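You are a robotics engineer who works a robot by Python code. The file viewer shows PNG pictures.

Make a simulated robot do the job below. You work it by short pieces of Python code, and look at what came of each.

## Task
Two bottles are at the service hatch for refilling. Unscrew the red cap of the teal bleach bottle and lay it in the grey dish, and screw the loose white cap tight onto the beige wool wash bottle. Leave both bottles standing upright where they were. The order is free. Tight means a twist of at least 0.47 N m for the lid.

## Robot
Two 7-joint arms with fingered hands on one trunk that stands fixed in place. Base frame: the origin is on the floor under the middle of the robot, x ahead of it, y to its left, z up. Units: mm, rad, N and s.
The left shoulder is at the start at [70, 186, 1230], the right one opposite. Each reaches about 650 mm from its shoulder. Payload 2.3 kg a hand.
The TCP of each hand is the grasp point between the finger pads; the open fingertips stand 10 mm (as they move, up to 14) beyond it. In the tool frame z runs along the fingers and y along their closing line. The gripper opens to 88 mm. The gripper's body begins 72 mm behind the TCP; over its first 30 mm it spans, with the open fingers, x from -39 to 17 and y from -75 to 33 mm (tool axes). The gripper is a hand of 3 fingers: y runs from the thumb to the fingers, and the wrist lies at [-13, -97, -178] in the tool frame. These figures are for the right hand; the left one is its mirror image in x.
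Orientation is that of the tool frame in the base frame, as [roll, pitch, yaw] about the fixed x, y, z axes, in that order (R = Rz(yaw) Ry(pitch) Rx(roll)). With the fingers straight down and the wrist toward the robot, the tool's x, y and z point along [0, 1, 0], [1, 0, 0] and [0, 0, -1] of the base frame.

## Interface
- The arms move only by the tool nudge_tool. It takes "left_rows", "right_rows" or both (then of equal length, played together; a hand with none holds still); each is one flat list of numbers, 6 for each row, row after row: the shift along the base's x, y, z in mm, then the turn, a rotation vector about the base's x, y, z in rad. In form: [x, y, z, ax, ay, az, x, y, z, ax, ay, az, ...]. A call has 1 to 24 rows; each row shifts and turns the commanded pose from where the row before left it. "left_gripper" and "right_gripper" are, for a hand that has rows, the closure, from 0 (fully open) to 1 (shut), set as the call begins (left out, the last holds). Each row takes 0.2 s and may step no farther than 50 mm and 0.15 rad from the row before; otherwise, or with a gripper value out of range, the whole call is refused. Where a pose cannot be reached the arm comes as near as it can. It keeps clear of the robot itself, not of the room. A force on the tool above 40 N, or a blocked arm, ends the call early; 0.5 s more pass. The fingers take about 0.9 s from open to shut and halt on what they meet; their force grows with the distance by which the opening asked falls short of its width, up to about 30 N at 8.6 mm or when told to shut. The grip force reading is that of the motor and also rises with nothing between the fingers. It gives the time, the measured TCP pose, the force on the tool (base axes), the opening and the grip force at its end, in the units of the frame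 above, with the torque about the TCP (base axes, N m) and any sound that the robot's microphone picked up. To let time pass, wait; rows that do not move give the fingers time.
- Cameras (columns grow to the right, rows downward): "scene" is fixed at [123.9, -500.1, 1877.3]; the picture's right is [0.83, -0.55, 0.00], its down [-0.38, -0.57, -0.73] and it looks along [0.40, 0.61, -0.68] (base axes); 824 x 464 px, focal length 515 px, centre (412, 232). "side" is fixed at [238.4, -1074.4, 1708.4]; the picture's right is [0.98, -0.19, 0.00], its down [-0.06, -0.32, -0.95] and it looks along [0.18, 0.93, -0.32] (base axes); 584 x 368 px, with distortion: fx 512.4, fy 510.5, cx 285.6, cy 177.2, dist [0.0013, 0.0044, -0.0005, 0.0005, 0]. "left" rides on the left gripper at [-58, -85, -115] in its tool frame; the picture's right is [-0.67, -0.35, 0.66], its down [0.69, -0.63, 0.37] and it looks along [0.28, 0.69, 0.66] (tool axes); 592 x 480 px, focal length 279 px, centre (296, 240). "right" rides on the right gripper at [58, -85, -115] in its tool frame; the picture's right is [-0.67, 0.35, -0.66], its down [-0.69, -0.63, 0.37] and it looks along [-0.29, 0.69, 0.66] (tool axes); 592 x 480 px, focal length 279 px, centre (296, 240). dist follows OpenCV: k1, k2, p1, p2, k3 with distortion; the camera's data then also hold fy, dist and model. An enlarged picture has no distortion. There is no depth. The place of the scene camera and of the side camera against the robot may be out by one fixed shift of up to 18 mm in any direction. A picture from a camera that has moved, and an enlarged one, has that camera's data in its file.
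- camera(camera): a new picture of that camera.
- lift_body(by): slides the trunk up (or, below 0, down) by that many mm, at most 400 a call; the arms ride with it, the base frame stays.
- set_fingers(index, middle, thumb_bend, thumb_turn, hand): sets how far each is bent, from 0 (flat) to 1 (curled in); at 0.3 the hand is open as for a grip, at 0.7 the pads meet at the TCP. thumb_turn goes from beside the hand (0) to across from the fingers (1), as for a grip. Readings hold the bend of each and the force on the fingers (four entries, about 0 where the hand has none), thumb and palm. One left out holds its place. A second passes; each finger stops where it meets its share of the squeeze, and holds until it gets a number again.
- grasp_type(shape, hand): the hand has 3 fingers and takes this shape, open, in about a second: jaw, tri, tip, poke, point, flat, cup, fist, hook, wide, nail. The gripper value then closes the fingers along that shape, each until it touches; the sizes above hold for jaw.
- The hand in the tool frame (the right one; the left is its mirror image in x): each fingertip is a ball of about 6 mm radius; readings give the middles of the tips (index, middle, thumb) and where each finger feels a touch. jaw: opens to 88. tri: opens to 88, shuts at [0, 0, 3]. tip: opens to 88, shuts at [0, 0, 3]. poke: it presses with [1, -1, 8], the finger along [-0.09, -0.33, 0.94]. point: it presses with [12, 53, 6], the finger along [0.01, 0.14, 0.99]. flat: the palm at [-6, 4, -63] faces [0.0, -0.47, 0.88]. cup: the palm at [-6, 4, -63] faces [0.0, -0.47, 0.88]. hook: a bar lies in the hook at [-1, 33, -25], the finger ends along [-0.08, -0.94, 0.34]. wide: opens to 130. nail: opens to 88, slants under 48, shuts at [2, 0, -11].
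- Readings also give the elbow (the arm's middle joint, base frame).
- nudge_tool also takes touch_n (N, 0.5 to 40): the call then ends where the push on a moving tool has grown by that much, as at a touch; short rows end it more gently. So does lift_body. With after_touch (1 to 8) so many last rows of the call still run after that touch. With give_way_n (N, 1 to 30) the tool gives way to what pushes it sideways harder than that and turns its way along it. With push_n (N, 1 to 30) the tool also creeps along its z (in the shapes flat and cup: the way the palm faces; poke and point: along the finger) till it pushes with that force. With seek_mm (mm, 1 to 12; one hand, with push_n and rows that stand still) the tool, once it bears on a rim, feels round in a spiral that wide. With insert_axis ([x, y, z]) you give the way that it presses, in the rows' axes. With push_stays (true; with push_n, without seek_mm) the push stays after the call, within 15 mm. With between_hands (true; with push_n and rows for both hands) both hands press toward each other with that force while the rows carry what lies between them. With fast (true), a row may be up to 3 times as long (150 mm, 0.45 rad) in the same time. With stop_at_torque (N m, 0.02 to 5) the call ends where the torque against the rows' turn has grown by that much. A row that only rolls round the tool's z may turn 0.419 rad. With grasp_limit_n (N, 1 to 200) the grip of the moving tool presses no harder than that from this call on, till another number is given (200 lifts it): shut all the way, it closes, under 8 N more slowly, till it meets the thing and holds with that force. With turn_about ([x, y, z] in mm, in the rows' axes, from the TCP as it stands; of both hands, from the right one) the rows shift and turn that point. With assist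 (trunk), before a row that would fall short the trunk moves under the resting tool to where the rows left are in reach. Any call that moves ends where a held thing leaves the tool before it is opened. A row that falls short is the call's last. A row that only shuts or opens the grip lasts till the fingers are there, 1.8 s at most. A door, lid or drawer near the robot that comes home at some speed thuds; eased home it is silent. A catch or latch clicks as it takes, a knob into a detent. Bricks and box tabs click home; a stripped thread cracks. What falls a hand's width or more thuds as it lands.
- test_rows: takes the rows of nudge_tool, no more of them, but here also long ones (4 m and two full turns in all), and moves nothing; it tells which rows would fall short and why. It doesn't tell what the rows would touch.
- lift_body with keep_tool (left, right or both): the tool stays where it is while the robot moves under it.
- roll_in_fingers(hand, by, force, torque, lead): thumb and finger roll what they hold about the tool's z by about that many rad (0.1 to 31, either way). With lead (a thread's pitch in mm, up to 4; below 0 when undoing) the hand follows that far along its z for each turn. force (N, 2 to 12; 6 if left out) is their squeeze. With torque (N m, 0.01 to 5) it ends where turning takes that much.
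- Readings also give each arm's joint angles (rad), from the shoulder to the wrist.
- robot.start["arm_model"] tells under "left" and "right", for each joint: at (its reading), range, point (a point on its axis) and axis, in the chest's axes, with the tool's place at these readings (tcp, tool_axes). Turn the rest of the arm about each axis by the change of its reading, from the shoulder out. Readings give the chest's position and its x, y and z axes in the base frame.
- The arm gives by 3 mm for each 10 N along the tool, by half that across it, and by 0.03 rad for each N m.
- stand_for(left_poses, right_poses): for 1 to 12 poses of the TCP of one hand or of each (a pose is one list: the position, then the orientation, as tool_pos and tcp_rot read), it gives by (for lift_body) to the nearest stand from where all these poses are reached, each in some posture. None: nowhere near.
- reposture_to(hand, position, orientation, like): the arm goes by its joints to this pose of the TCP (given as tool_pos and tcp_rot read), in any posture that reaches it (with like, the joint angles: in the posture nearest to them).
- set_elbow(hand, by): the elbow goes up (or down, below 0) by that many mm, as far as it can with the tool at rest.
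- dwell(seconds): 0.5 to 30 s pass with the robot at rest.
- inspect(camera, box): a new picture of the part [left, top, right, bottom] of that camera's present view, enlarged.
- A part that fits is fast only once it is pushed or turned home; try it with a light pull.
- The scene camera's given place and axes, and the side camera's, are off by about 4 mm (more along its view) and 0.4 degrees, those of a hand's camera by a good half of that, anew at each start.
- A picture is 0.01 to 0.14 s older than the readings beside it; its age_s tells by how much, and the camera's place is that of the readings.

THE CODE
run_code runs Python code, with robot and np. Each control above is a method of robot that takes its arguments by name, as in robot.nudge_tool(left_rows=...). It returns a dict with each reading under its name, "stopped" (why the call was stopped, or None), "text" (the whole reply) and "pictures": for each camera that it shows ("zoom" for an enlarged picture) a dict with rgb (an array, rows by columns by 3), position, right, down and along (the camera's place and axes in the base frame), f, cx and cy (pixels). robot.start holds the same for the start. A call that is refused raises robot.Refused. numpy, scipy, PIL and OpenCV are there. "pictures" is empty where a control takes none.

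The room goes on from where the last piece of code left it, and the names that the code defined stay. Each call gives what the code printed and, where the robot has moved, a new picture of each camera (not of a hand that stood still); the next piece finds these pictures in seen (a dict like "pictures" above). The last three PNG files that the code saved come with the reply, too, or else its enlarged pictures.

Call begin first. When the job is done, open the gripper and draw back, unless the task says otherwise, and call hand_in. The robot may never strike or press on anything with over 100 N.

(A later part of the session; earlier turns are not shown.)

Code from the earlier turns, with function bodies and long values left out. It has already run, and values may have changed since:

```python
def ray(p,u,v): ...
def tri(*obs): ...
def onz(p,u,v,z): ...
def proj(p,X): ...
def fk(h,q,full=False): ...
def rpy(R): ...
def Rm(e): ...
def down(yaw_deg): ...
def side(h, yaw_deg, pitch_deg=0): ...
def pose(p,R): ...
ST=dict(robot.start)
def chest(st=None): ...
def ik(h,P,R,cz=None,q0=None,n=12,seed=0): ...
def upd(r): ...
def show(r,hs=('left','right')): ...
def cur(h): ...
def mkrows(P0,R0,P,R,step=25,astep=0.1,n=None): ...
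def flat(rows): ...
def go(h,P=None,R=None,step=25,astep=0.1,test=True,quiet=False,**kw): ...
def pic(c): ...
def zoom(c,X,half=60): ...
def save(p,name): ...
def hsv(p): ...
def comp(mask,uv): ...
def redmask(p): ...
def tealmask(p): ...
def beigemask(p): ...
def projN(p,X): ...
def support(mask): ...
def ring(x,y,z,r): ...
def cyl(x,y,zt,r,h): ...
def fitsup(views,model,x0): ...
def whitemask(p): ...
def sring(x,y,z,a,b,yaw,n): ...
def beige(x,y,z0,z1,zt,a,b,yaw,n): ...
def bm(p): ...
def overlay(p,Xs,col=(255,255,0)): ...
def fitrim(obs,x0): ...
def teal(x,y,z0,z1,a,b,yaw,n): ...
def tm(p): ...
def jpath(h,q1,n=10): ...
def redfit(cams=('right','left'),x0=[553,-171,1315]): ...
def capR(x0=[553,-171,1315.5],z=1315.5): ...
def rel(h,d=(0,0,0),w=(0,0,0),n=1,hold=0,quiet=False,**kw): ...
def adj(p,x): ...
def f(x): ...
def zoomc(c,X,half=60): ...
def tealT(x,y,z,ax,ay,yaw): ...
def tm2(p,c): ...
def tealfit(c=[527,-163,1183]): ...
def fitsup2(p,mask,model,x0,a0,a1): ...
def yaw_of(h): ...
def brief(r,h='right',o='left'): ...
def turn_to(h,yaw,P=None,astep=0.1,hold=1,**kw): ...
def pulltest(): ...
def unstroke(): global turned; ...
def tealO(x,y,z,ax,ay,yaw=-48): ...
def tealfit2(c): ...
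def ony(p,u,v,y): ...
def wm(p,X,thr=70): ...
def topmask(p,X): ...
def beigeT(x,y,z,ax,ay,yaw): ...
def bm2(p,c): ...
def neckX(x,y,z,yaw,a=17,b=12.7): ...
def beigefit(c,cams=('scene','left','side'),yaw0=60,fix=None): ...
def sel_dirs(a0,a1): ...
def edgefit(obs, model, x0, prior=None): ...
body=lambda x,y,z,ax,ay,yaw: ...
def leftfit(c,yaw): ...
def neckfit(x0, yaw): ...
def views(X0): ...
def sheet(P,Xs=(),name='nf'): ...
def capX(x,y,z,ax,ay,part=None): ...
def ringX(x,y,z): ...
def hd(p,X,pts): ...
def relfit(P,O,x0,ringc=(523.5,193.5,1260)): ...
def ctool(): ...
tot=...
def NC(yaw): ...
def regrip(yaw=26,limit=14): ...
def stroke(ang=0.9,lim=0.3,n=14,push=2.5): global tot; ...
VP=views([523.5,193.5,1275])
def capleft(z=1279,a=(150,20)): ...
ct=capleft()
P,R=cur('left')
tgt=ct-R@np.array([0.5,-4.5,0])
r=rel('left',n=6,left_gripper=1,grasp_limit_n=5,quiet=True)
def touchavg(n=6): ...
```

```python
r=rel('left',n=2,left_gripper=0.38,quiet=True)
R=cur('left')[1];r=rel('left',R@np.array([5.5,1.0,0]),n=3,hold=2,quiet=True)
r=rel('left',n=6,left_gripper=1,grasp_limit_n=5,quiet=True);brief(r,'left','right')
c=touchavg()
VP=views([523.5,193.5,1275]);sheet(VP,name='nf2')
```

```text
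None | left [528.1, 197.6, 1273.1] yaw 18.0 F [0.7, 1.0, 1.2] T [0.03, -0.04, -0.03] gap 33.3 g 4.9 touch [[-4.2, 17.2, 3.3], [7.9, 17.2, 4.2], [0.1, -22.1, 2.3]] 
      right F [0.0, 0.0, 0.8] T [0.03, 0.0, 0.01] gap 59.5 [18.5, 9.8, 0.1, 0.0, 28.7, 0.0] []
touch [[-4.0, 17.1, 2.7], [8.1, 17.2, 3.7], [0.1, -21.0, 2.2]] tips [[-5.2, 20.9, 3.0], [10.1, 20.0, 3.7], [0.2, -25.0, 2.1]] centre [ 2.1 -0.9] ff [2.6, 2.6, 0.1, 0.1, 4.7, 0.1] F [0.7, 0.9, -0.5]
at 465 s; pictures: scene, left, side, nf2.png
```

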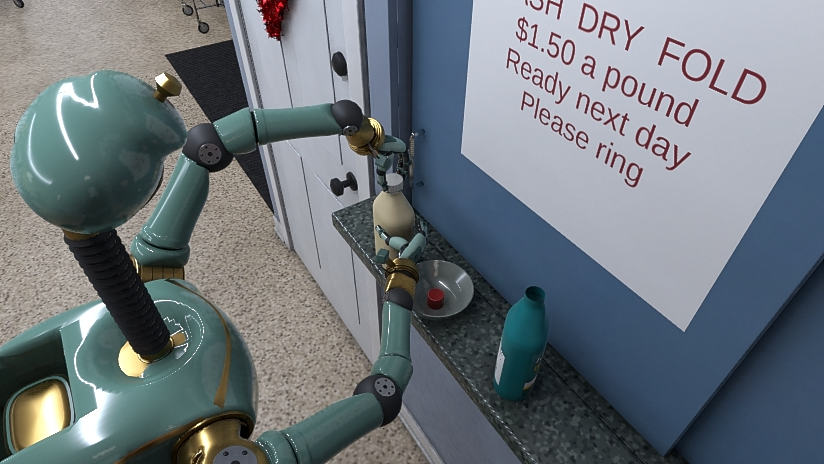

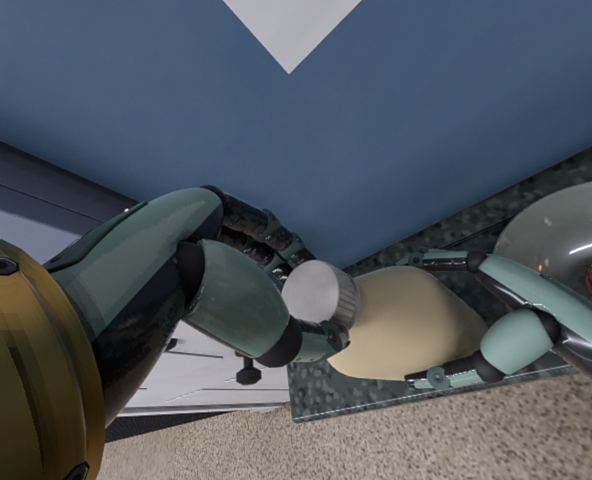

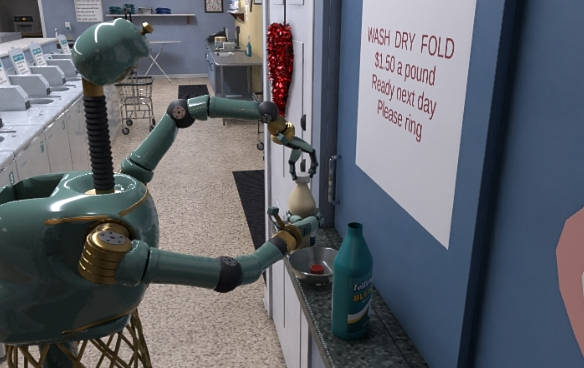

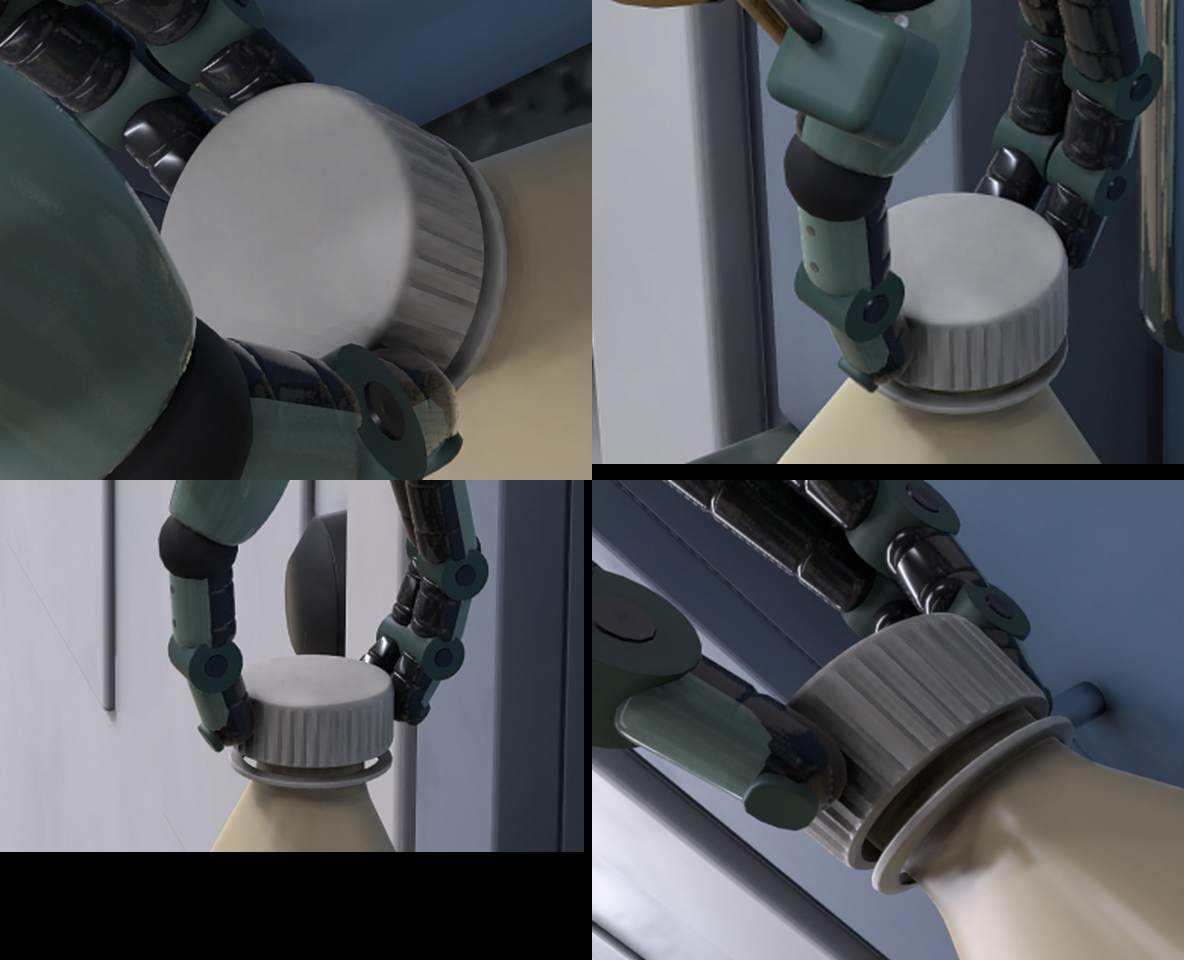

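```python
def cen(r):
    t=r.get('left_touch')
    if not t or any(x is None for x in t): return None
    T=np.array(t);d=T[1,:2]-T[0,:2];L=np.linalg.norm(d);nn=np.array([d[1],-d[0]])/L
    c=(T[0,:2]+T[1,:2])/2+nn*np.sqrt(max(19**2-L*L/4,1));return c,T[2,0]
def tighten(goal=0.60,limit=27,maxsteps=16):
    global tot
    r=rel('left',n=7,left_gripper=1,grasp_limit_n=limit,quiet=True);brief(r,'left','right')
    log=[]
    for k in range(maxsteps):
        cc=cen(r)
        if cc is None or abs(cc[0][0]-cc[1])>11:
            print('contacts drift',cc);rel('left',n=2,left_gripper=0.38,quiet=True);return log
        a=0.08 if (not log or log[-1][1]<0.40) else 0.04
        y0=yaw_of('left')
        r=rel('left',(0,0,0),(0,0,-a),n=2,hold=2,turn_about=(cur('left')[1]@np.array([1.0,-1.5,0])).tolist(),quiet=True)
        tot+=y0-yaw_of('left')
        tl,tr=r['left_ft_torque'][2],-r['right_ft_torque'][2];log.append((yaw_of('left'),(tl+tr)/2))
        print('yaw %.1f TL %.2f TR %.2f g %.1f'%(yaw_of('left'),tl,tr,r['left_grasp_force']),r['left_wrist_force'],r.get('left_touch'),r.get('right_touch'),[l for l in r['text'].split('\n') if not l.startswith(('time','left','right','trunk','chest'))])
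        if r['stopped'] or (tl+tr)/2>goal or yaw_of('left')<-25: break
        if len(log)>3 and log[-1][1]<max(l[1] for l in log)-0.15: print('drop');break
    return log
log=tighten()
if cen(ST) is not None and ST['left_grasp_force']>10:
    r=rel('left',n=3,quiet=True);print(r['text'])
    # unwind the elastic twist, then let go
    r=rel('left',(0,0,0),(0,0,0.15),n=3,hold=1,turn_about=(cur('left')[1]@np.array([1.0,-1.5,0])).tolist(),quiet=True);brief(r,'left','right')
    r=rel('left',n=2,left_gripper=1,grasp_limit_n=8,quiet=True)
    r=rel('left',n=3,left_gripper=0.38,quiet=True);brief(r,'left','right')
VP=views([523.5,193.5,1275]);sheet(VP,name='nf2')
```

```text
None | left [528.1, 197.6, 1273.1] yaw 18.1 F [1.7, 0.8, -0.2] T [-0.05, 0.0, 0.03] gap 27.0 g 27.0 touch [[-5.5, 17.3, 2.5], [7.6, 17.3, 4.4], [-0.3, -20.0, 1.7]] 
      right F [-0.2, -1.1, 0.8] T [0.01, -0.03, -0.02] gap 59.5 [18.4, 9.6, 0.0, 0.1, 28.7, 0.0] []
yaw 13.8 TL 0.13 TR 0.10 g 27.4 [1.7, 0.6, -0.4] [[-4.5, 18.3, 3.9], [8.2, 17.1, 3.2], [-0.5, -19.9, 2.4]] [[4.9, 35.4, 4.3], [-8.6, 33.4, 2.7], [0.0, -34.4, 2.8]] []
yaw 9.2 TL 0.24 TR 0.19 g 26.9 [2.5, 2.3, 0.0] [[-3.7, 18.3, 3.2], [8.5, 17.3, 3.9], [-2.2, -20.0, 1.7]] [[5.6, 35.2, 4.6], [-9.2, 34.6, 2.8], [0.5, -34.4, 3.2]] []
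yaw 4.8 TL 0.30 TR 0.24 g 26.9 [2.1, 0.7, -0.7] [[-1.9, 18.3, 2.6], [9.1, 16.9, 5.1], [-2.4, -19.4, 1.9]] [[5.1, 34.2, 4.1], [-8.1, 33.9, 3.6], [-0.1, -32.8, 3.2]] []
yaw 0.6 TL 0.43 TR 0.43 g 26.7 [2.4, -0.2, -0.7] [[-4.8, 18.1, 2.7], [8.5, 17.1, 4.7], [-0.7, -20.1, 2.6]] [[5.8, 34.7, 3.6], [-8.8, 34.5, 4.0], [-0.5, -33.2, 3.2]] []
yaw -1.9 TL 0.48 TR 0.44 g 26.5 [2.9, -1.0, 0.3] [[-1.4, 18.4, 3.2], [9.0, 16.0, 3.6], [-0.1, -19.9, 2.7]] [[6.6, 33.6, 3.7], [-9.4, 34.6, 4.3], [-0.5, -34.5, 3.4]] []
yaw -3.9 TL 0.59 TR 0.50 g 26.5 [3.5, 0.5, -0.5] [[-4.1, 18.3, 3.3], [10.0, 17.2, 4.1], [0.0, -21.3, 2.0]] [[6.1, 34.5, 4.7], [-8.9, 34.1, 3.9], [0.0, -34.1, 3.5]] []
yaw -5.9 TL 0.66 TR 0.60 g 27.5 [5.0, 0.8, -0.4] [[-6.6, 18.1, 2.6], [9.5, 17.7, 3.8], [0.6, -20.4, 1.9]] [[4.8, 33.6, 3.5], [-8.9, 34.2, 4.0], [0.3, -33.4, 3.4]] []
time: 473.5
left_tool_pos: [528.4, 196.3, 1272.7]
left_tcp_rot: [3.141, -0.002, 1.468]
left_wrist_force: [3.2, 0.6, -0.4]
left_mean force: [3.96, 0.31, 0.34]
left_ft_torque: [0.02, -0.11, 0.65]
left_finger_gap: 25.1
left_grasp_force: 26.9
left_shape: jaw
left_bend: [0.57, 0.57, 0.55, 1.0]
left_finger forces: [15.9, 13.4, 0.1, 0.0, 28.9, 0.0]
left_fingertips: [[-7.4, 19.9, 2.9], [10.1, 20.8, 4.1], [-0.3, -23.1, 2.3]]
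left_touch: [[-7.4, 17.7, 3.2], [9.6, 18.3, 4.2], [1.4, -19.8, 2.0]]
left_joint angles: [2.498, 0.353, 0.489, 1.096, -0.66, -0.913, 0.168]
left_elbow: [217.3, 256.5, 1437.8]
right_tool_pos: [527.8, 191.1, 1168.2]
right_tcp_rot: [1.509, -1.567, -3.131]
right_wrist_force: [-4.8, -1.4, 2.5]
right_mean force: [-5.19, -1.11, 3.65]
right_ft_torque: [-0.03, 0.01, -0.6]
right_finger_gap: 64.5
right_grasp_force: 30.0
right_shape: wide
right_bend: [0.42, 0.41, 0.45, 0.99]
right_finger forces: [16.1, 9.5, 0.1, 0.1, 29.9, 0.0]
right_fingertips: [[6.1, 36.7, 3.9], [-8.7, 36.3, 3.3], [0.1, -37.1, 2.7]]
right_touch: [[6.0, 34.0, 4.7], [-9.0, 33.6, 3.6], [0.4, -33.9, 1.7]]
right_joint angles: [1.201, -0.093, 1.672, 0.873, -1.325, 0.171, 0.955]
right_elbow: [281.2, -140.5, 1192.3]
left joints allow a turn about the tool's z of: [0.524, -1.047]
trunk travel left (down, up): [-831.0, 9.0]
chest position: [5.6, 1.1, 1272.5]
chest axes: [[1.0, 0.0, -0.0045], [0.0, 1.0, -0.0011], [0.0045, 0.0011, 1.0]]
None | left [528.4, 195.8, 1272.5] yaw 2.1 F [3.3, -1.3, 0.1] T [0.01, -0.12, 0.43] gap 25.0 g 27.3 touch [[-7.1, 16.9, 2.1], [9.0, 18.3, 5.2], [4.0, -19.4, 1.4]] 
      right F [-3.6, 0.0, 3.9] T [0.0, -0.02, -0.4] gap 64.5 [16.4, 9.9, 0.0, 0.0, 28.8, 0.0] []
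None | left [527.8, 196.1, 1272.6] yaw 1.3 F [0.6, 0.1, -0.4] T [0.01, 0.0, 0.0] gap 55.4 g 0.0 touch None 
      right F [1.1, 0.3, 2.0] T [0.02, -0.02, 0.03] gap 62.2 [17.7, 10.6, 0.0, 0.0, 27.0, 0.0] []
at 477 s; pictures: scene, right, left, side, nf2.png
```

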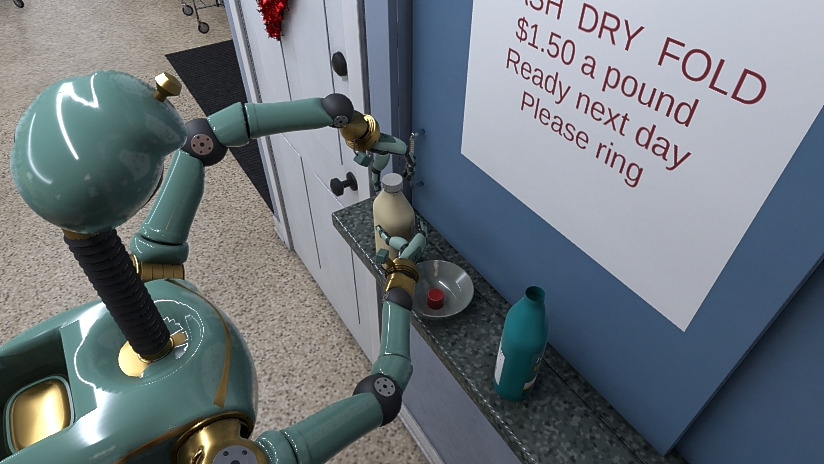

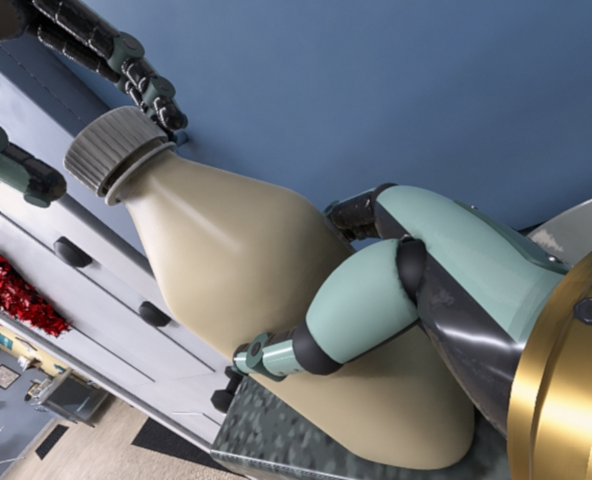

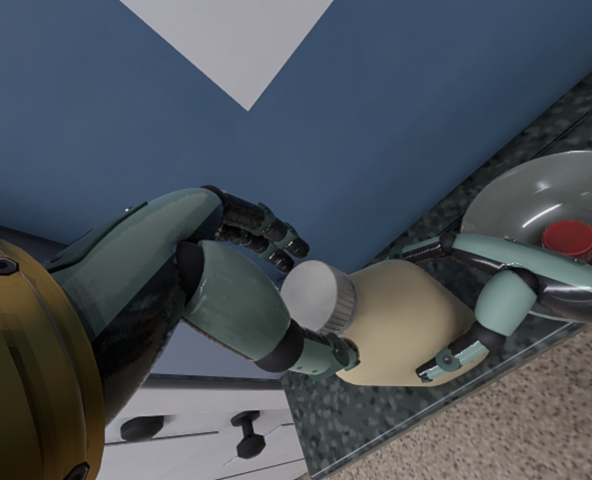

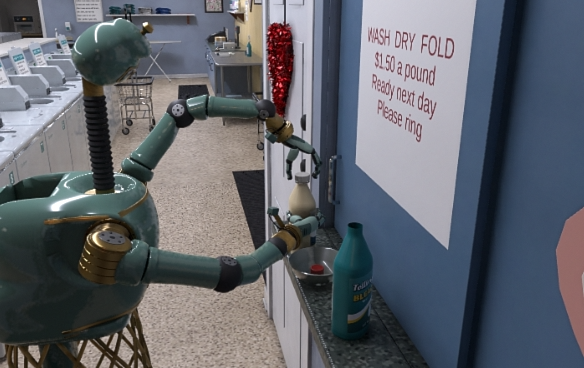

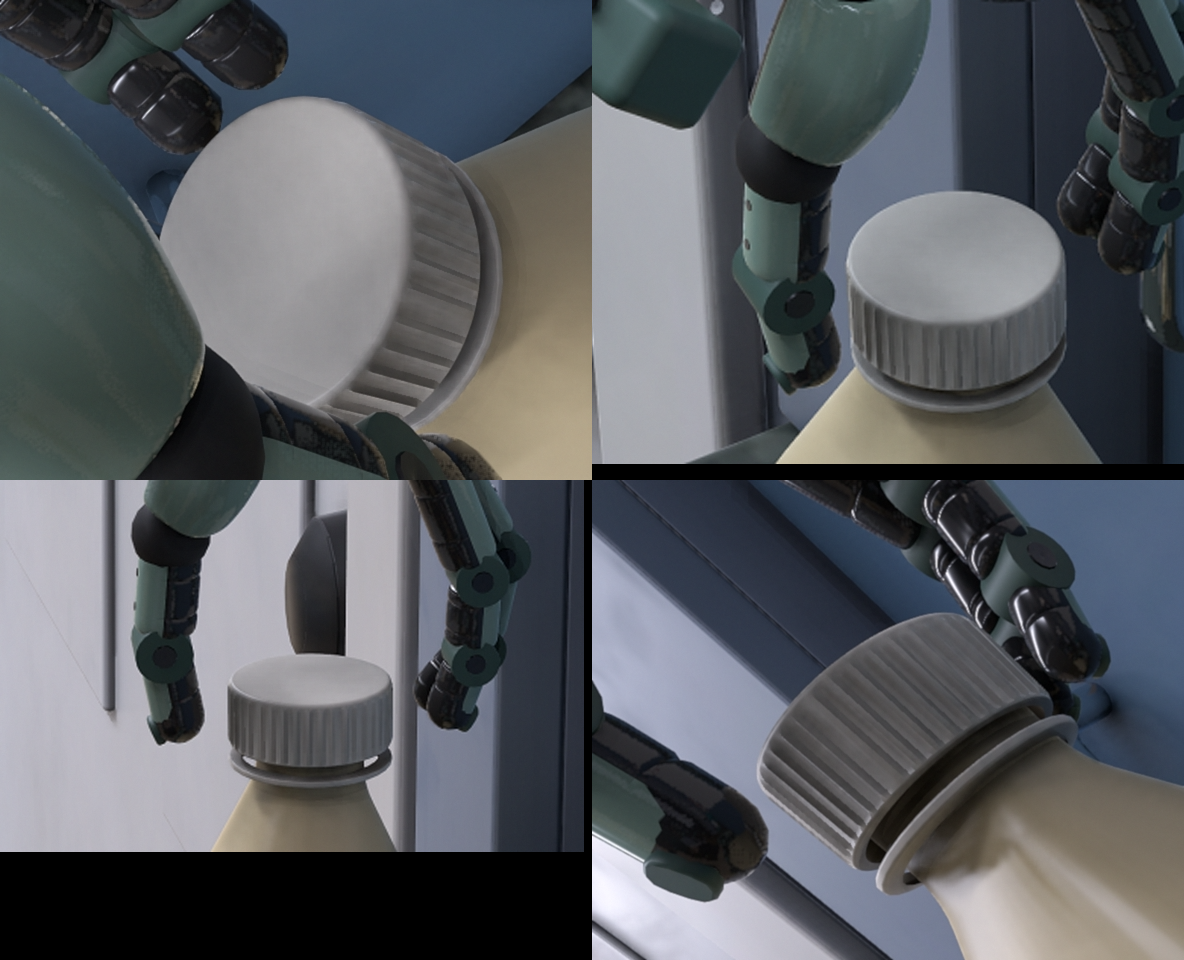

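```python
turn_to('left',10,astep=0.05,hold=1)
r=rel('left',n=6,left_gripper=1,grasp_limit_n=5,quiet=True);c=touchavg(4)
if c is not None and abs(c[0]-1.5)>2:
    rel('left',n=2,left_gripper=0.38,quiet=True)
    rel('left',cur('left')[1]@np.array([c[0]-1.5,0,0]),n=2,hold=2,quiet=True)
    r=rel('left',n=6,left_gripper=1,grasp_limit_n=5,quiet=True);c=touchavg(4)
assert c is not None and abs(c[0]-1.5)<3
r=rel('left',n=6,left_gripper=1,grasp_limit_n=22,quiet=True)
ab=lambda:(cur('left')[1]@np.array([1.0,-1.5,0])).tolist()
back=0
for k in range(4):
    r=rel('left',(0,0,0),(0,0,0.04),n=1,hold=2,turn_about=ab(),quiet=True);back+=0.04
    print('reverse %.2f rad TL %.2f TR %.2f'%(back,r['left_ft_torque'][2],-r['right_ft_torque'][2]))
    if r['left_ft_torque'][2]<-0.22: break
r=rel('left',(0,0,0),(0,0,-back),n=3,hold=1,turn_about=ab(),quiet=True)
log=tighten(goal=0.62)
if cen(ST) is not None and ST['left_grasp_force']>10:
    r=rel('left',n=4,quiet=True);brief(r,'left','right')
    r=rel('left',(0,0,0),(0,0,0.2),n=4,hold=1,turn_about=ab(),quiet=True);brief(r,'left','right')
    r=rel('left',n=2,left_gripper=1,grasp_limit_n=8,quiet=True)
    r=rel('left',n=3,left_gripper=0.33,quiet=True);brief(r,'left','right')
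VP=views([523.5,193.5,1275]);sheet(VP,name='nf2')
```

```text
touch [[-3.3, 17.9, 3.1], [7.4, 18.0, 3.1], [0.2, -20.2, 1.7]] tips [[-5.3, 21.8, 2.8], [8.7, 22.5, 3.3], [-0.4, -25.3, 2.0]] centre [ 2.2 -0.3] ff [2.8, 1.6, 0.0, 0.1, 3.3, 0.0] F [1.7, 0.0, -0.4]
reverse 0.04 rad TL -0.07 TR -0.09
reverse 0.08 rad TL -0.14 TR -0.13
reverse 0.12 rad TL -0.24 TR -0.26
None | left [527.7, 196.6, 1271.2] yaw 9.8 F [0.1, 0.0, 1.1] T [0.01, -0.03, -0.08] gap 25.2 g 26.7 touch [[-4.9, 17.8, 3.4], [7.7, 18.3, 2.4], [-1.7, -19.9, 2.5]] 
      right F [-0.3, 0.1, 0.0] T [-0.02, 0.0, 0.11] gap 61.4 [18.0, 10.3, 0.0, 0.0, 28.9, 0.0] []
yaw 5.5 TL 0.02 TR 0.05 g 26.9 [0.0, 0.1, 0.1] [[-4.4, 17.7, 2.5], [8.2, 17.0, 3.5], [-4.1, -20.2, 2.7]] [[4.5, 35.4, 3.6], [-10.6, 34.9, 3.9], [0.7, -33.3, 3.7]] []
yaw 1.3 TL 0.19 TR 0.17 g 27.2 [2.4, 0.9, 0.5] [[-3.6, 17.1, 3.0], [8.6, 17.3, 3.6], [-3.1, -19.9, 2.4]] [[4.6, 35.1, 3.9], [-9.3, 35.3, 3.9], [0.3, -33.7, 2.9]] []
yaw -2.9 TL 0.39 TR 0.39 g 26.4 [3.0, 0.3, -0.3] [[-3.8, 17.2, 2.7], [7.8, 16.7, 2.4], [-2.6, -20.1, 1.6]] [[5.4, 34.6, 3.4], [-8.8, 34.3, 5.0], [-0.1, -34.1, 3.0]] []
yaw -6.9 TL 0.64 TR 0.59 g 27.2 [4.0, 0.4, 0.2] [[-3.2, 17.9, 3.1], [8.3, 17.0, 2.9], [-1.9, -19.8, 2.4]] [[5.8, 34.2, 3.8], [-8.0, 34.9, 4.7], [0.1, -33.6, 3.1]] []
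yaw -9.3 TL 0.66 TR 0.65 g 27.1 [5.4, 1.0, -0.2] [[-3.9, 17.8, 3.1], [8.0, 16.6, 3.0], [-2.5, -20.3, 2.0]] [[6.0, 35.0, 4.2], [-7.5, 34.4, 3.3], [-0.5, -34.6, 3.2]] []
None | left [529.0, 195.6, 1273.2] yaw -9.3 F [4.4, 0.5, -0.3] T [0.06, -0.16, 0.74] gap 26.1 g 27.2 touch [[-3.1, 18.6, 2.8], [8.0, 16.9, 2.9], [-2.7, -20.0, 2.3]] 
      right F [-5.6, -1.0, 3.9] T [0.01, -0.23, -0.69] gap 62.2 [16.2, 10.9, 0.0, 0.0, 31.4, 0.0] []
None | left [529.3, 196.0, 1273.7] yaw 1.6 F [3.7, -0.7, -0.4] T [-0.01, -0.16, 0.48] gap 26.2 g 26.3 touch [[-4.3, 16.7, 3.5], [8.5, 18.5, 2.9], [3.0, -20.4, 1.1]] 
      right F [-2.4, 1.8, 3.5] T [0.03, -0.16, -0.5] gap 62.2 [17.0, 11.1, 0.1, 0.1, 29.4, 0.0] []
None | left [527.8, 195.4, 1273.6] yaw 0.8 F [0.6, 0.1, -0.5] T [0.04, 0.0, 0.0] gap 59.2 g 0.0 touch None 
      right F [-0.6, 0.6, -1.0] T [0.03, -0.07, -0.04] gap 61.4 [17.2, 10.5, 0.1, 0.0, 27.4, 0.0] []
at 499 s; pictures: scene, left, side, nf2.png
```

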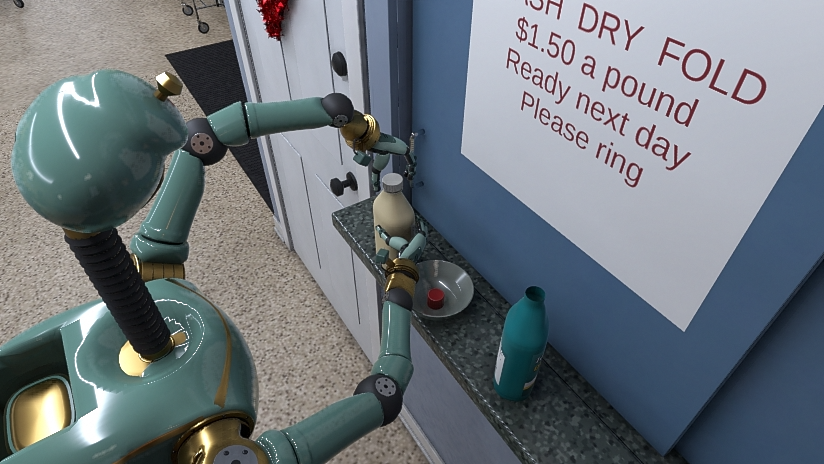

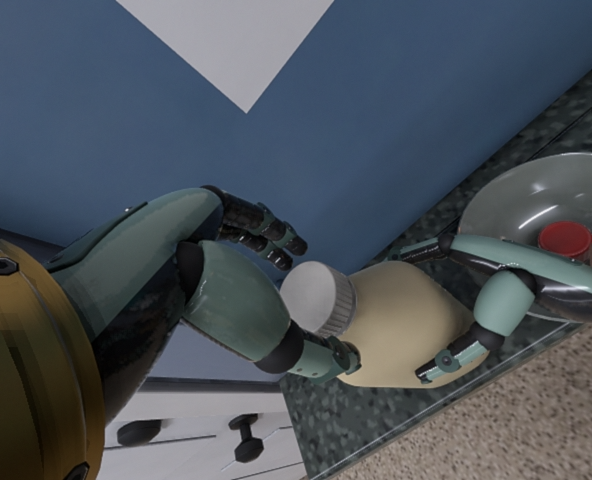

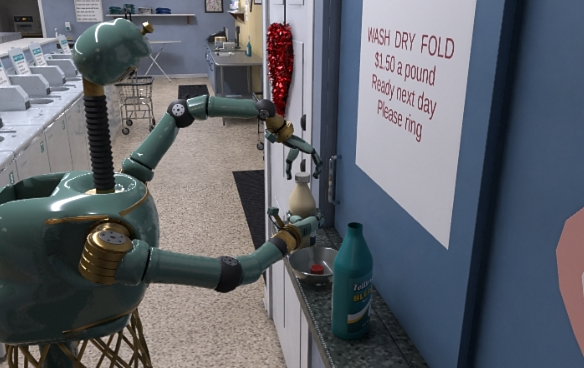

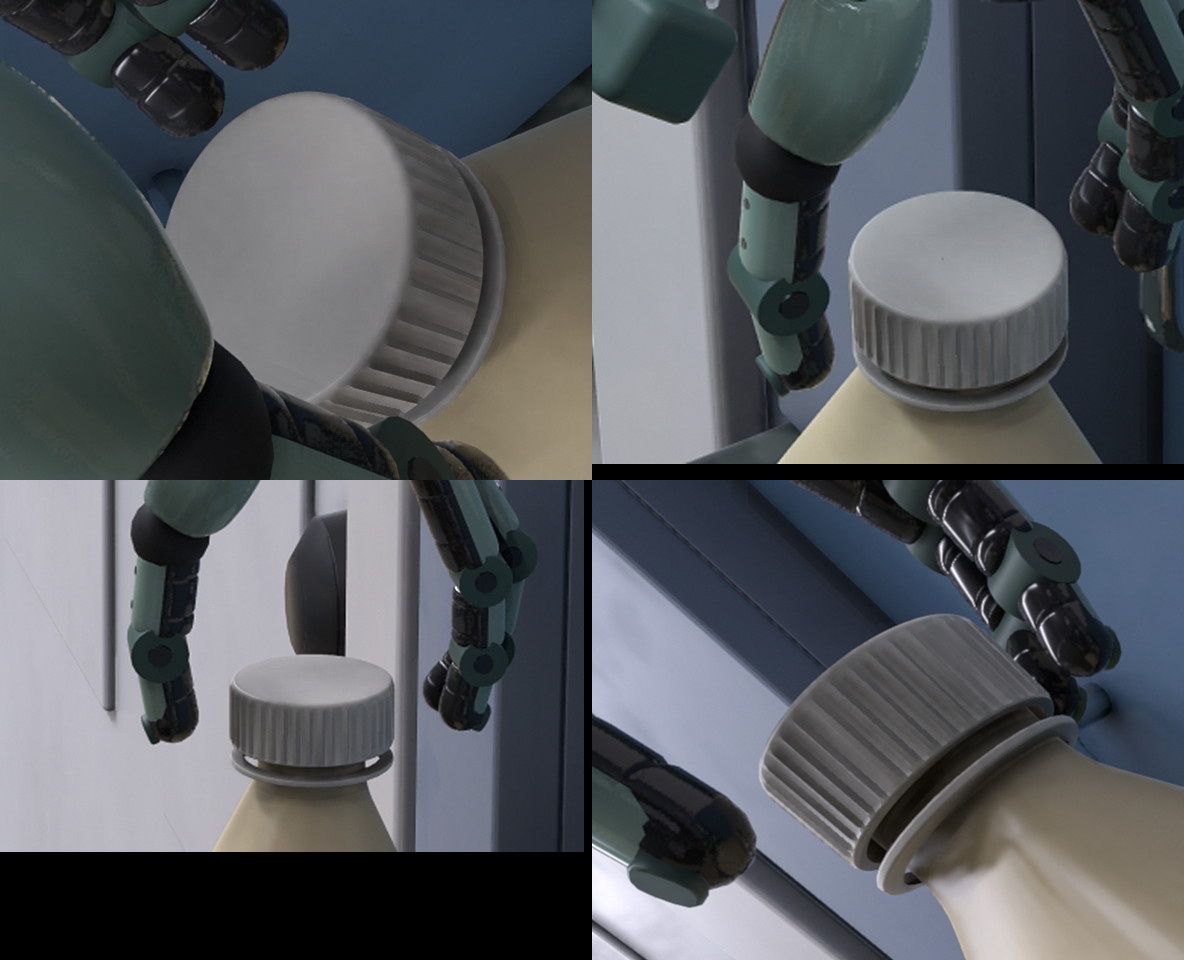

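```python
r=rel('left',(0,0,30),n=5,quiet=True)
go('left',[450,300,1370],down(0),step=15,quiet=True,left_gripper=0.0,grasp_limit_n=200)
def standfit(c,yaw,show_=True):
    p=zoom('left',np.array(c)+[0,0,10],125);m=beigemask(p);mm=0
    for dz in (50,-40,-90): mm=mm|comp(m,proj(p,np.array(c)+[0,0,dz]))
    wm_=topmask(p,np.array(c)+[0,0,110])
    o1=fitsup([(p,support(wm_))],lambda x,y:ring(x,y,c[2]+110.5,18.8),c[:2])
    mod=lambda x,y,yw:np.r_[beigeT(x,y,c[2],0,0,yw)[:288],ring(x,y,c[2]+110.5,18.8)]
    o=fitsup([(p,support(mm|wm_))],mod,[c[0],c[1],yaw]);print('cap',o1,'body',o)
    save(overlay(p,[mod(*o[0])],(255,0,0)),'sf');return o[0]
o=standfit([523,194,1170],90)
r=rel('right',(0,0,9),n=5,hold=2)
rows=[[0.8,0.3,0,0,0,np.radians(-2.0)]]*12
print(robot.test_rows(right_rows=flat(rows))['text'][:150])
r=upd(robot.nudge_tool(right_rows=flat(rows+[[0]*6]*2)));show(r,('right',))
r=rel('right',(0,0,-13),n=13,touch_n=3.5)
o=standfit([533,197,1170],66)
```

```text
cap (array([515.8, 199. ]), array([3.23])) body (array([522.2, 196.3,  89.2]), array([1.12]))
t 505.4 stopped: None chest [8.0, 3.6, 1273.9]
right pos [525.3, 191.1, 1177.7] rot [1.649, -1.568, 3.026] F [-0.4, -1.0, -3.1] T [-0.02, 0.01, 0.02] gap 61.4 g 30.3 
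    q [1.258, -0.054, 1.606, 0.944, -1.145, 0.19, 0.864] el [286.5, -151.9, 1205.2] ff [17.1, 10.6, 0.0, 0.0, 27.8, 0.0] tips [[5.6, 37.7, 3.1], [-8.5, 37.8, 3.3], [-0.1, -37.0, 3.1]]
EXTRA ['right_touch: [[5.1, 34.9, 4.5], [-9.3, 35.6, 4.2], [-0.7, -33.4, 2.9]]', "right joints allow a turn about the tool's z of: [0.0, 0.0]"]
every row is in reach
right fingertips at the last pose, as now bent (base frame): [[570.0, 180.0, 1184.0], [570.0, 180.0, 1170.0], [502.0, 213.0, 117
t 509.1 stopped: None chest [7.2, 4.1, 1274.0]
right pos [533.8, 193.7, 1179.0] rot [-2.439, -1.567, 0.418] F [0.4, 0.2, -3.2] T [0.0, 0.03, 0.0] gap 61.4 g 29.9 
    q [1.37, -0.208, 1.347, 1.049, -0.318, 0.845, 0.346] el [284.6, -118.9, 1225.4] ff [16.8, 10.6, 0.0, 0.0, 27.5, 0.0] tips [[5.6, 37.7, 3.1], [-8.5, 37.8, 3.3], [-0.1, -37.0, 3.1]]
EXTRA ['right_touch: [[5.3, 34.8, 3.8], [-8.3, 34.9, 4.3], [-0.3, -32.9, 2.9]]', "right joints allow a turn about the tool's z of: [1.745, -0.698]"]
t 512.2 stopped: stopped in row 13 (right hand): the force on the tool changed by as much as was asked; the commanded pose now lies on the row's line, as far along as the tool got chest [6.2, 2.7, 1273.3]
right pos [534.8, 194.2, 1169.2] rot [-2.875, -1.568, 0.853] F [-0.8, -0.3, 1.5] T [-0.04, -0.02, -0.05] gap 61.3 g 30.4 
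    q [1.342, -0.229, 1.332, 0.997, -0.358, 0.827, 0.38] el [281.5, -113.0, 1218.4] ff [17.2, 10.6, 0.1, 0.0, 27.4, 0.1] tips [[5.6, 37.7, 3.1], [-8.5, 37.8, 3.3], [-0.1, -37.0, 3.1]]
EXTRA ['right_touch: [[5.4, 34.7, 3.3], [-8.5, 34.8, 3.8], [-0.1, -33.1, 3.1]]', "right joints allow a turn about the tool's z of: [1.745, -0.524]", "stopped in row 13 (right hand): the force on the tool changed by as much as was asked; the commanded pose now lies on the row's line, as far along as the tool got"]
cap (array([527.8, 201.9]), array([3.34])) body (array([533.2, 198.2,  61.7]), array([1.55]))
at 512 s; pictures: scene, right, left, side, sf.png
```

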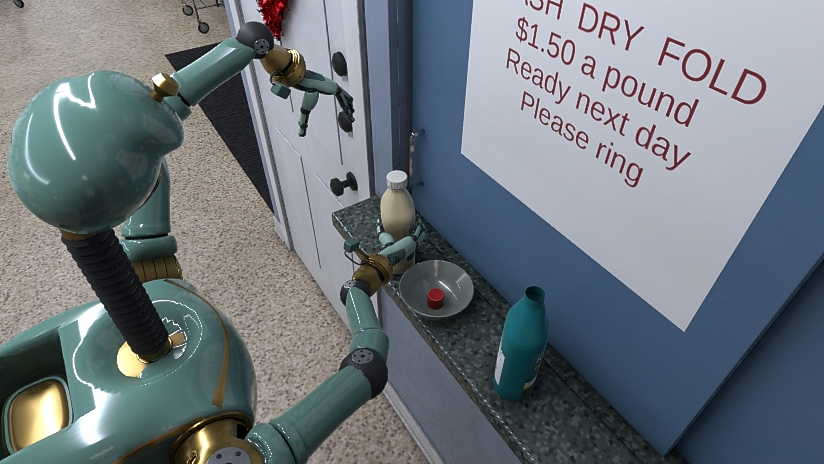

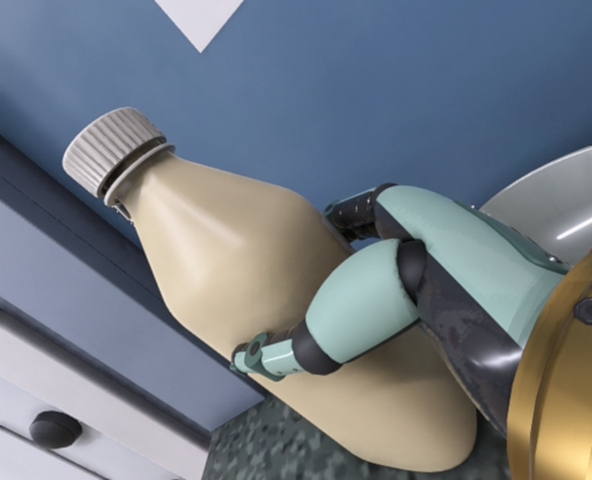

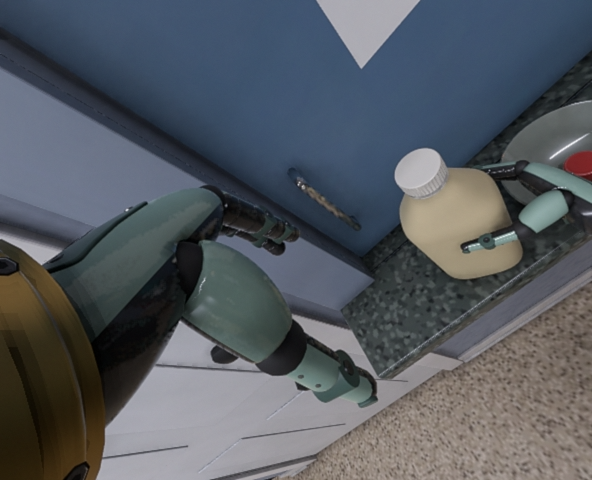

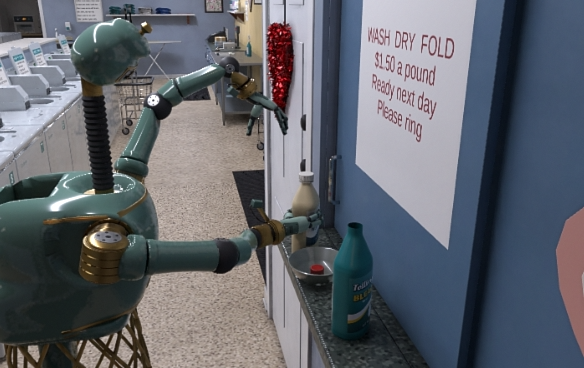

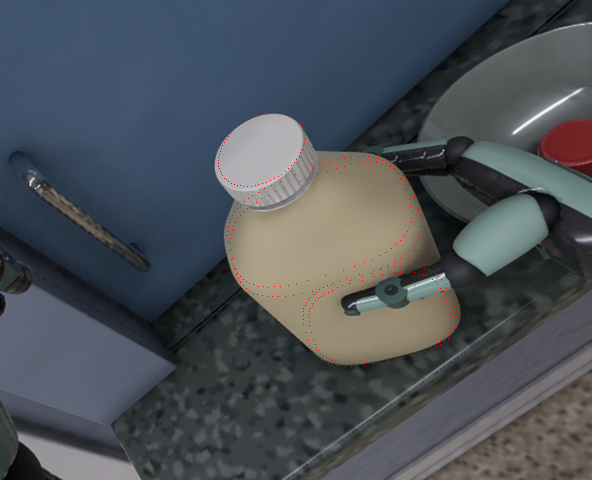

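```python
go('left',[425,320,1390],down(0),step=15,quiet=True)
r=rel('right',n=3,right_gripper=1,grasp_limit_n=6,quiet=True)
r=rel('right',n=3,right_gripper=0.25,quiet=True)
Rz_=cur('right')[1][:,2]
r=rel('right',-4*Rz_+[0,0,2],n=2,hold=1,quiet=True)
P_before=cur('right')[0]
r=upd(robot.lift_body(by=-95,keep_tool='right'));show(r)
print(cur('right')[0]-P_before)
o=standfit([533,198,1170],63)
```

```text
t 521.4 stopped: None chest [6.5, 4.4, 1178.8]
left pos [425.5, 319.4, 1296.9] rot [-3.139, -0.001, 1.566] F [0.4, -0.5, -0.5] T [0.01, 0.01, -0.02] gap 81.0 g 0.0 
    q [2.868, 0.579, 0.442, 0.92, -0.703, -1.414, -0.052] el [143.8, 302.1, 1362.7] ff [0.0, 0.1, 0.0, 0.0, 0.0, 0.0] tips [[-5.0, 47.8, 2.9], [9.2, 50.0, 5.4], [0.2, -50.0, 0.1]]
right pos [532.3, 190.8, 1171.0] rot [-2.174, -1.566, 0.152] F [-0.4, 0.8, -0.3] T [0.0, 0.0, 0.0] gap 98.8 g 0.0 
    q [1.602, -0.143, 1.449, 1.211, -0.017, 0.88, 0.141] el [292.5, -131.0, 1181.3] ff [0.0, 0.0, 0.0, 0.0, 0.1, 0.0] tips [[6.3, 54.0, -0.9], [-9.1, 53.8, 0.6], [-0.4, -55.4, -0.7]]
[0.3 0.2 0. ]
cap (array([521.6, 203.8]), array([4.29])) body (array([533.8, 199.2,  63.5]), array([1.35]))
at 522 s; pictures: scene, right, left, side, sf.png
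```

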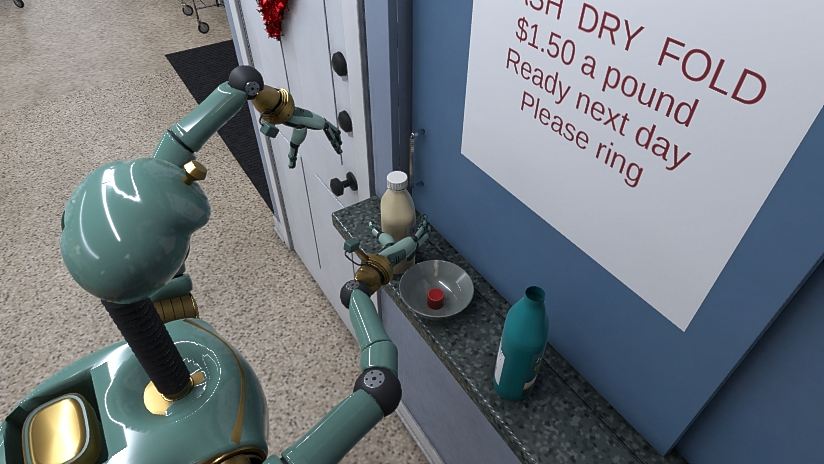

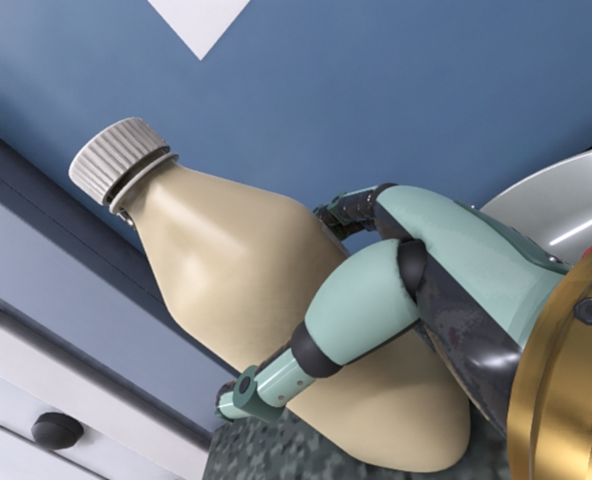

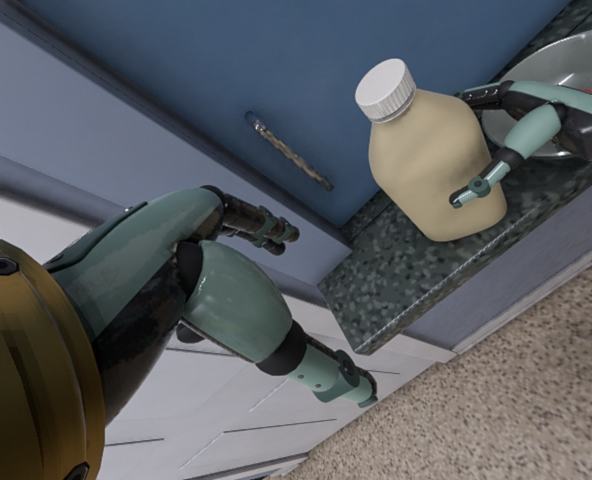

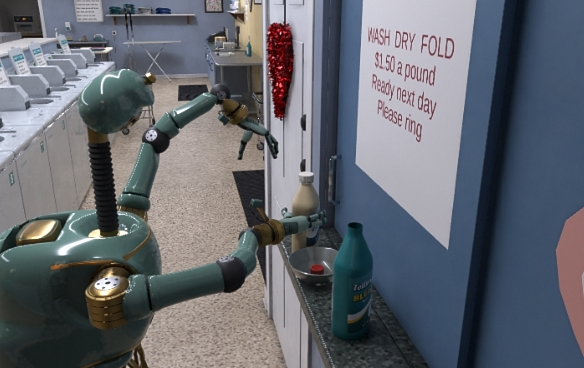

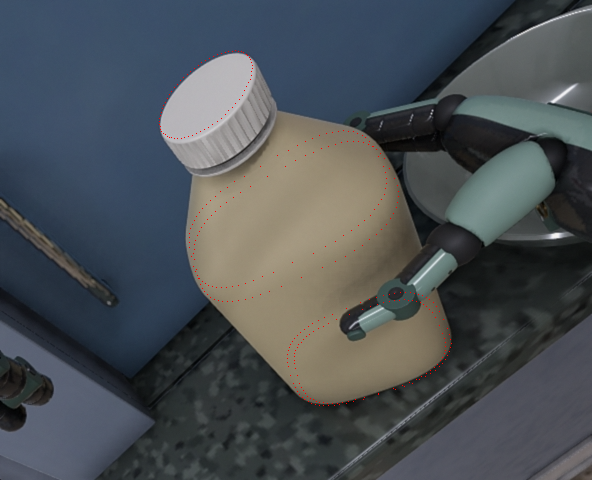

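```python
r=rel('right',n=9,right_gripper=1,grasp_limit_n=5,quiet=True)
r=rel('right',n=9,right_gripper=1,grasp_limit_n=200)
d=np.array([573.5,218])-np.array([533.8,198.7])
rows=[[0,0,2,0,0,0]]*4+[[d[0]/12,d[1]/12,0,0,0,0]]*12
t=robot.test_rows(right_rows=flat(rows+[[0,0,-9,0,0,0]]))['text'];print(t)
if 'every row is in reach' in t:
    r=upd(robot.nudge_tool(right_rows=flat(rows+[[0]*6]*2)));show(r,('right',))
    r=rel('right',(0,0,-12),n=12,touch_n=3.5)
    r=upd(robot.dwell(seconds=0.5));show(r,('right',))
    o=standfit([573.5,218,1170],63)
```

```text
t 529.0 stopped: None chest [7.0, 3.5, 1178.8]
right pos [531.9, 189.6, 1171.8] rot [-2.476, -1.567, 0.452] F [0.4, -0.4, -0.2] T [0.0, -0.11, -0.02] gap 61.2 g 29.7 
    q [1.6, -0.145, 1.449, 1.21, -0.021, 0.88, 0.143] el [294.2, -129.8, 1181.7] ff [18.8, 10.8, 0.1, 0.1, 28.8, 0.1] tips [[4.9, 36.2, 2.8], [-10.2, 37.1, 2.1], [0.2, -37.1, 2.9]]
EXTRA ['right_touch: [[4.1, 33.6, 3.0], [-10.1, 33.6, 3.6], [-0.3, -34.2, 2.9]]', "right joints allow a turn about the tool's z of: [1.571, -1.222]"]
every row is in reach
right fingertips at the last pose, as now bent (base frame): [[606.0, 196.0, 1175.0], [607.0, 196.0, 1160.0], [540.0, 229.0, 1170.0]]
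t 533.6 stopped: None chest [7.6, 5.3, 1178.1]
right pos [573.4, 210.3, 1178.8] rot [-0.953, -1.566, -1.076] F [0.4, 0.2, -2.9] T [-0.05, -0.03, -0.02] gap 61.3 g 30.0 
    q [1.593, -0.368, 1.443, 0.686, 0.0, 0.586, 0.14] el [275.9, -83.1, 1183.0] ff [18.2, 11.0, 0.1, 0.1, 29.4, 0.0] tips [[4.0, 35.6, 3.7], [-10.2, 37.1, 2.1], [-0.8, -36.9, 2.9]]
EXTRA ['right_touch: [[3.0, 34.4, 2.7], [-10.3, 34.1, 3.5], [0.4, -33.9, 2.6]]', "right joints allow a turn about the tool's z of: [0.524, -0.175]"]
t 535.8 stopped: stopped in row 8 (right hand): the force on the tool changed by as much as was asked; the commanded pose now lies on the row's line, as far along as the tool got chest [7.7, 5.5, 1178.1]
right pos [573.5, 209.6, 1172.6] rot [-0.953, -1.566, -1.076] F [0.2, 0.3, -2.2] T [-0.05, 0.01, -0.01] gap 61.2 g 30.1 
    q [1.578, -0.375, 1.436, 0.67, -0.024, 0.579, 0.162] el [271.6, -82.1, 1176.2] ff [18.6, 10.7, 0.1, 0.0, 29.3, 0.0] tips [[4.0, 35.6, 3.7], [-10.2, 37.1, 2.1], [-0.8, -36.9, 2.9]]
EXTRA ['right_touch: [[3.7, 33.4, 3.5], [-9.9, 34.3, 3.9], [-1.2, -33.8, 3.3]]', "right joints allow a turn about the tool's z of: [0.524, -0.175]", "stopped in row 8 (right hand): the force on the tool changed by as much as was asked; the commanded pose now lies on the row's line, as far along as the tool got"]
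t 536.4 stopped: None chest [7.5, 5.4, 1178.1]
right pos [573.1, 209.5, 1172.6] rot [-0.953, -1.566, -1.076] F [0.1, -0.2, -2.1] T [-0.07, 0.01, -0.02] gap 61.2 g 30.2 
    q [1.578, -0.375, 1.436, 0.672, -0.024, 0.581, 0.162] el [274.4, -80.9, 1172.4] ff [18.5, 10.8, 0.1, 0.1, 29.3, 0.1] tips [[4.0, 35.6, 3.7], [-10.2, 37.1, 2.1], [-0.8, -36.9, 2.9]]
EXTRA ['right_touch: [[4.5, 33.7, 3.1], [-9.5, 34.2, 3.4], [-1.4, -34.6, 3.0]]']
cap (array([557.6, 223.3]), array([4.44])) body (array([571.8, 218.6,  58.5]), array([1.78]))
at 537 s; pictures: scene, right, side, sf.png
```

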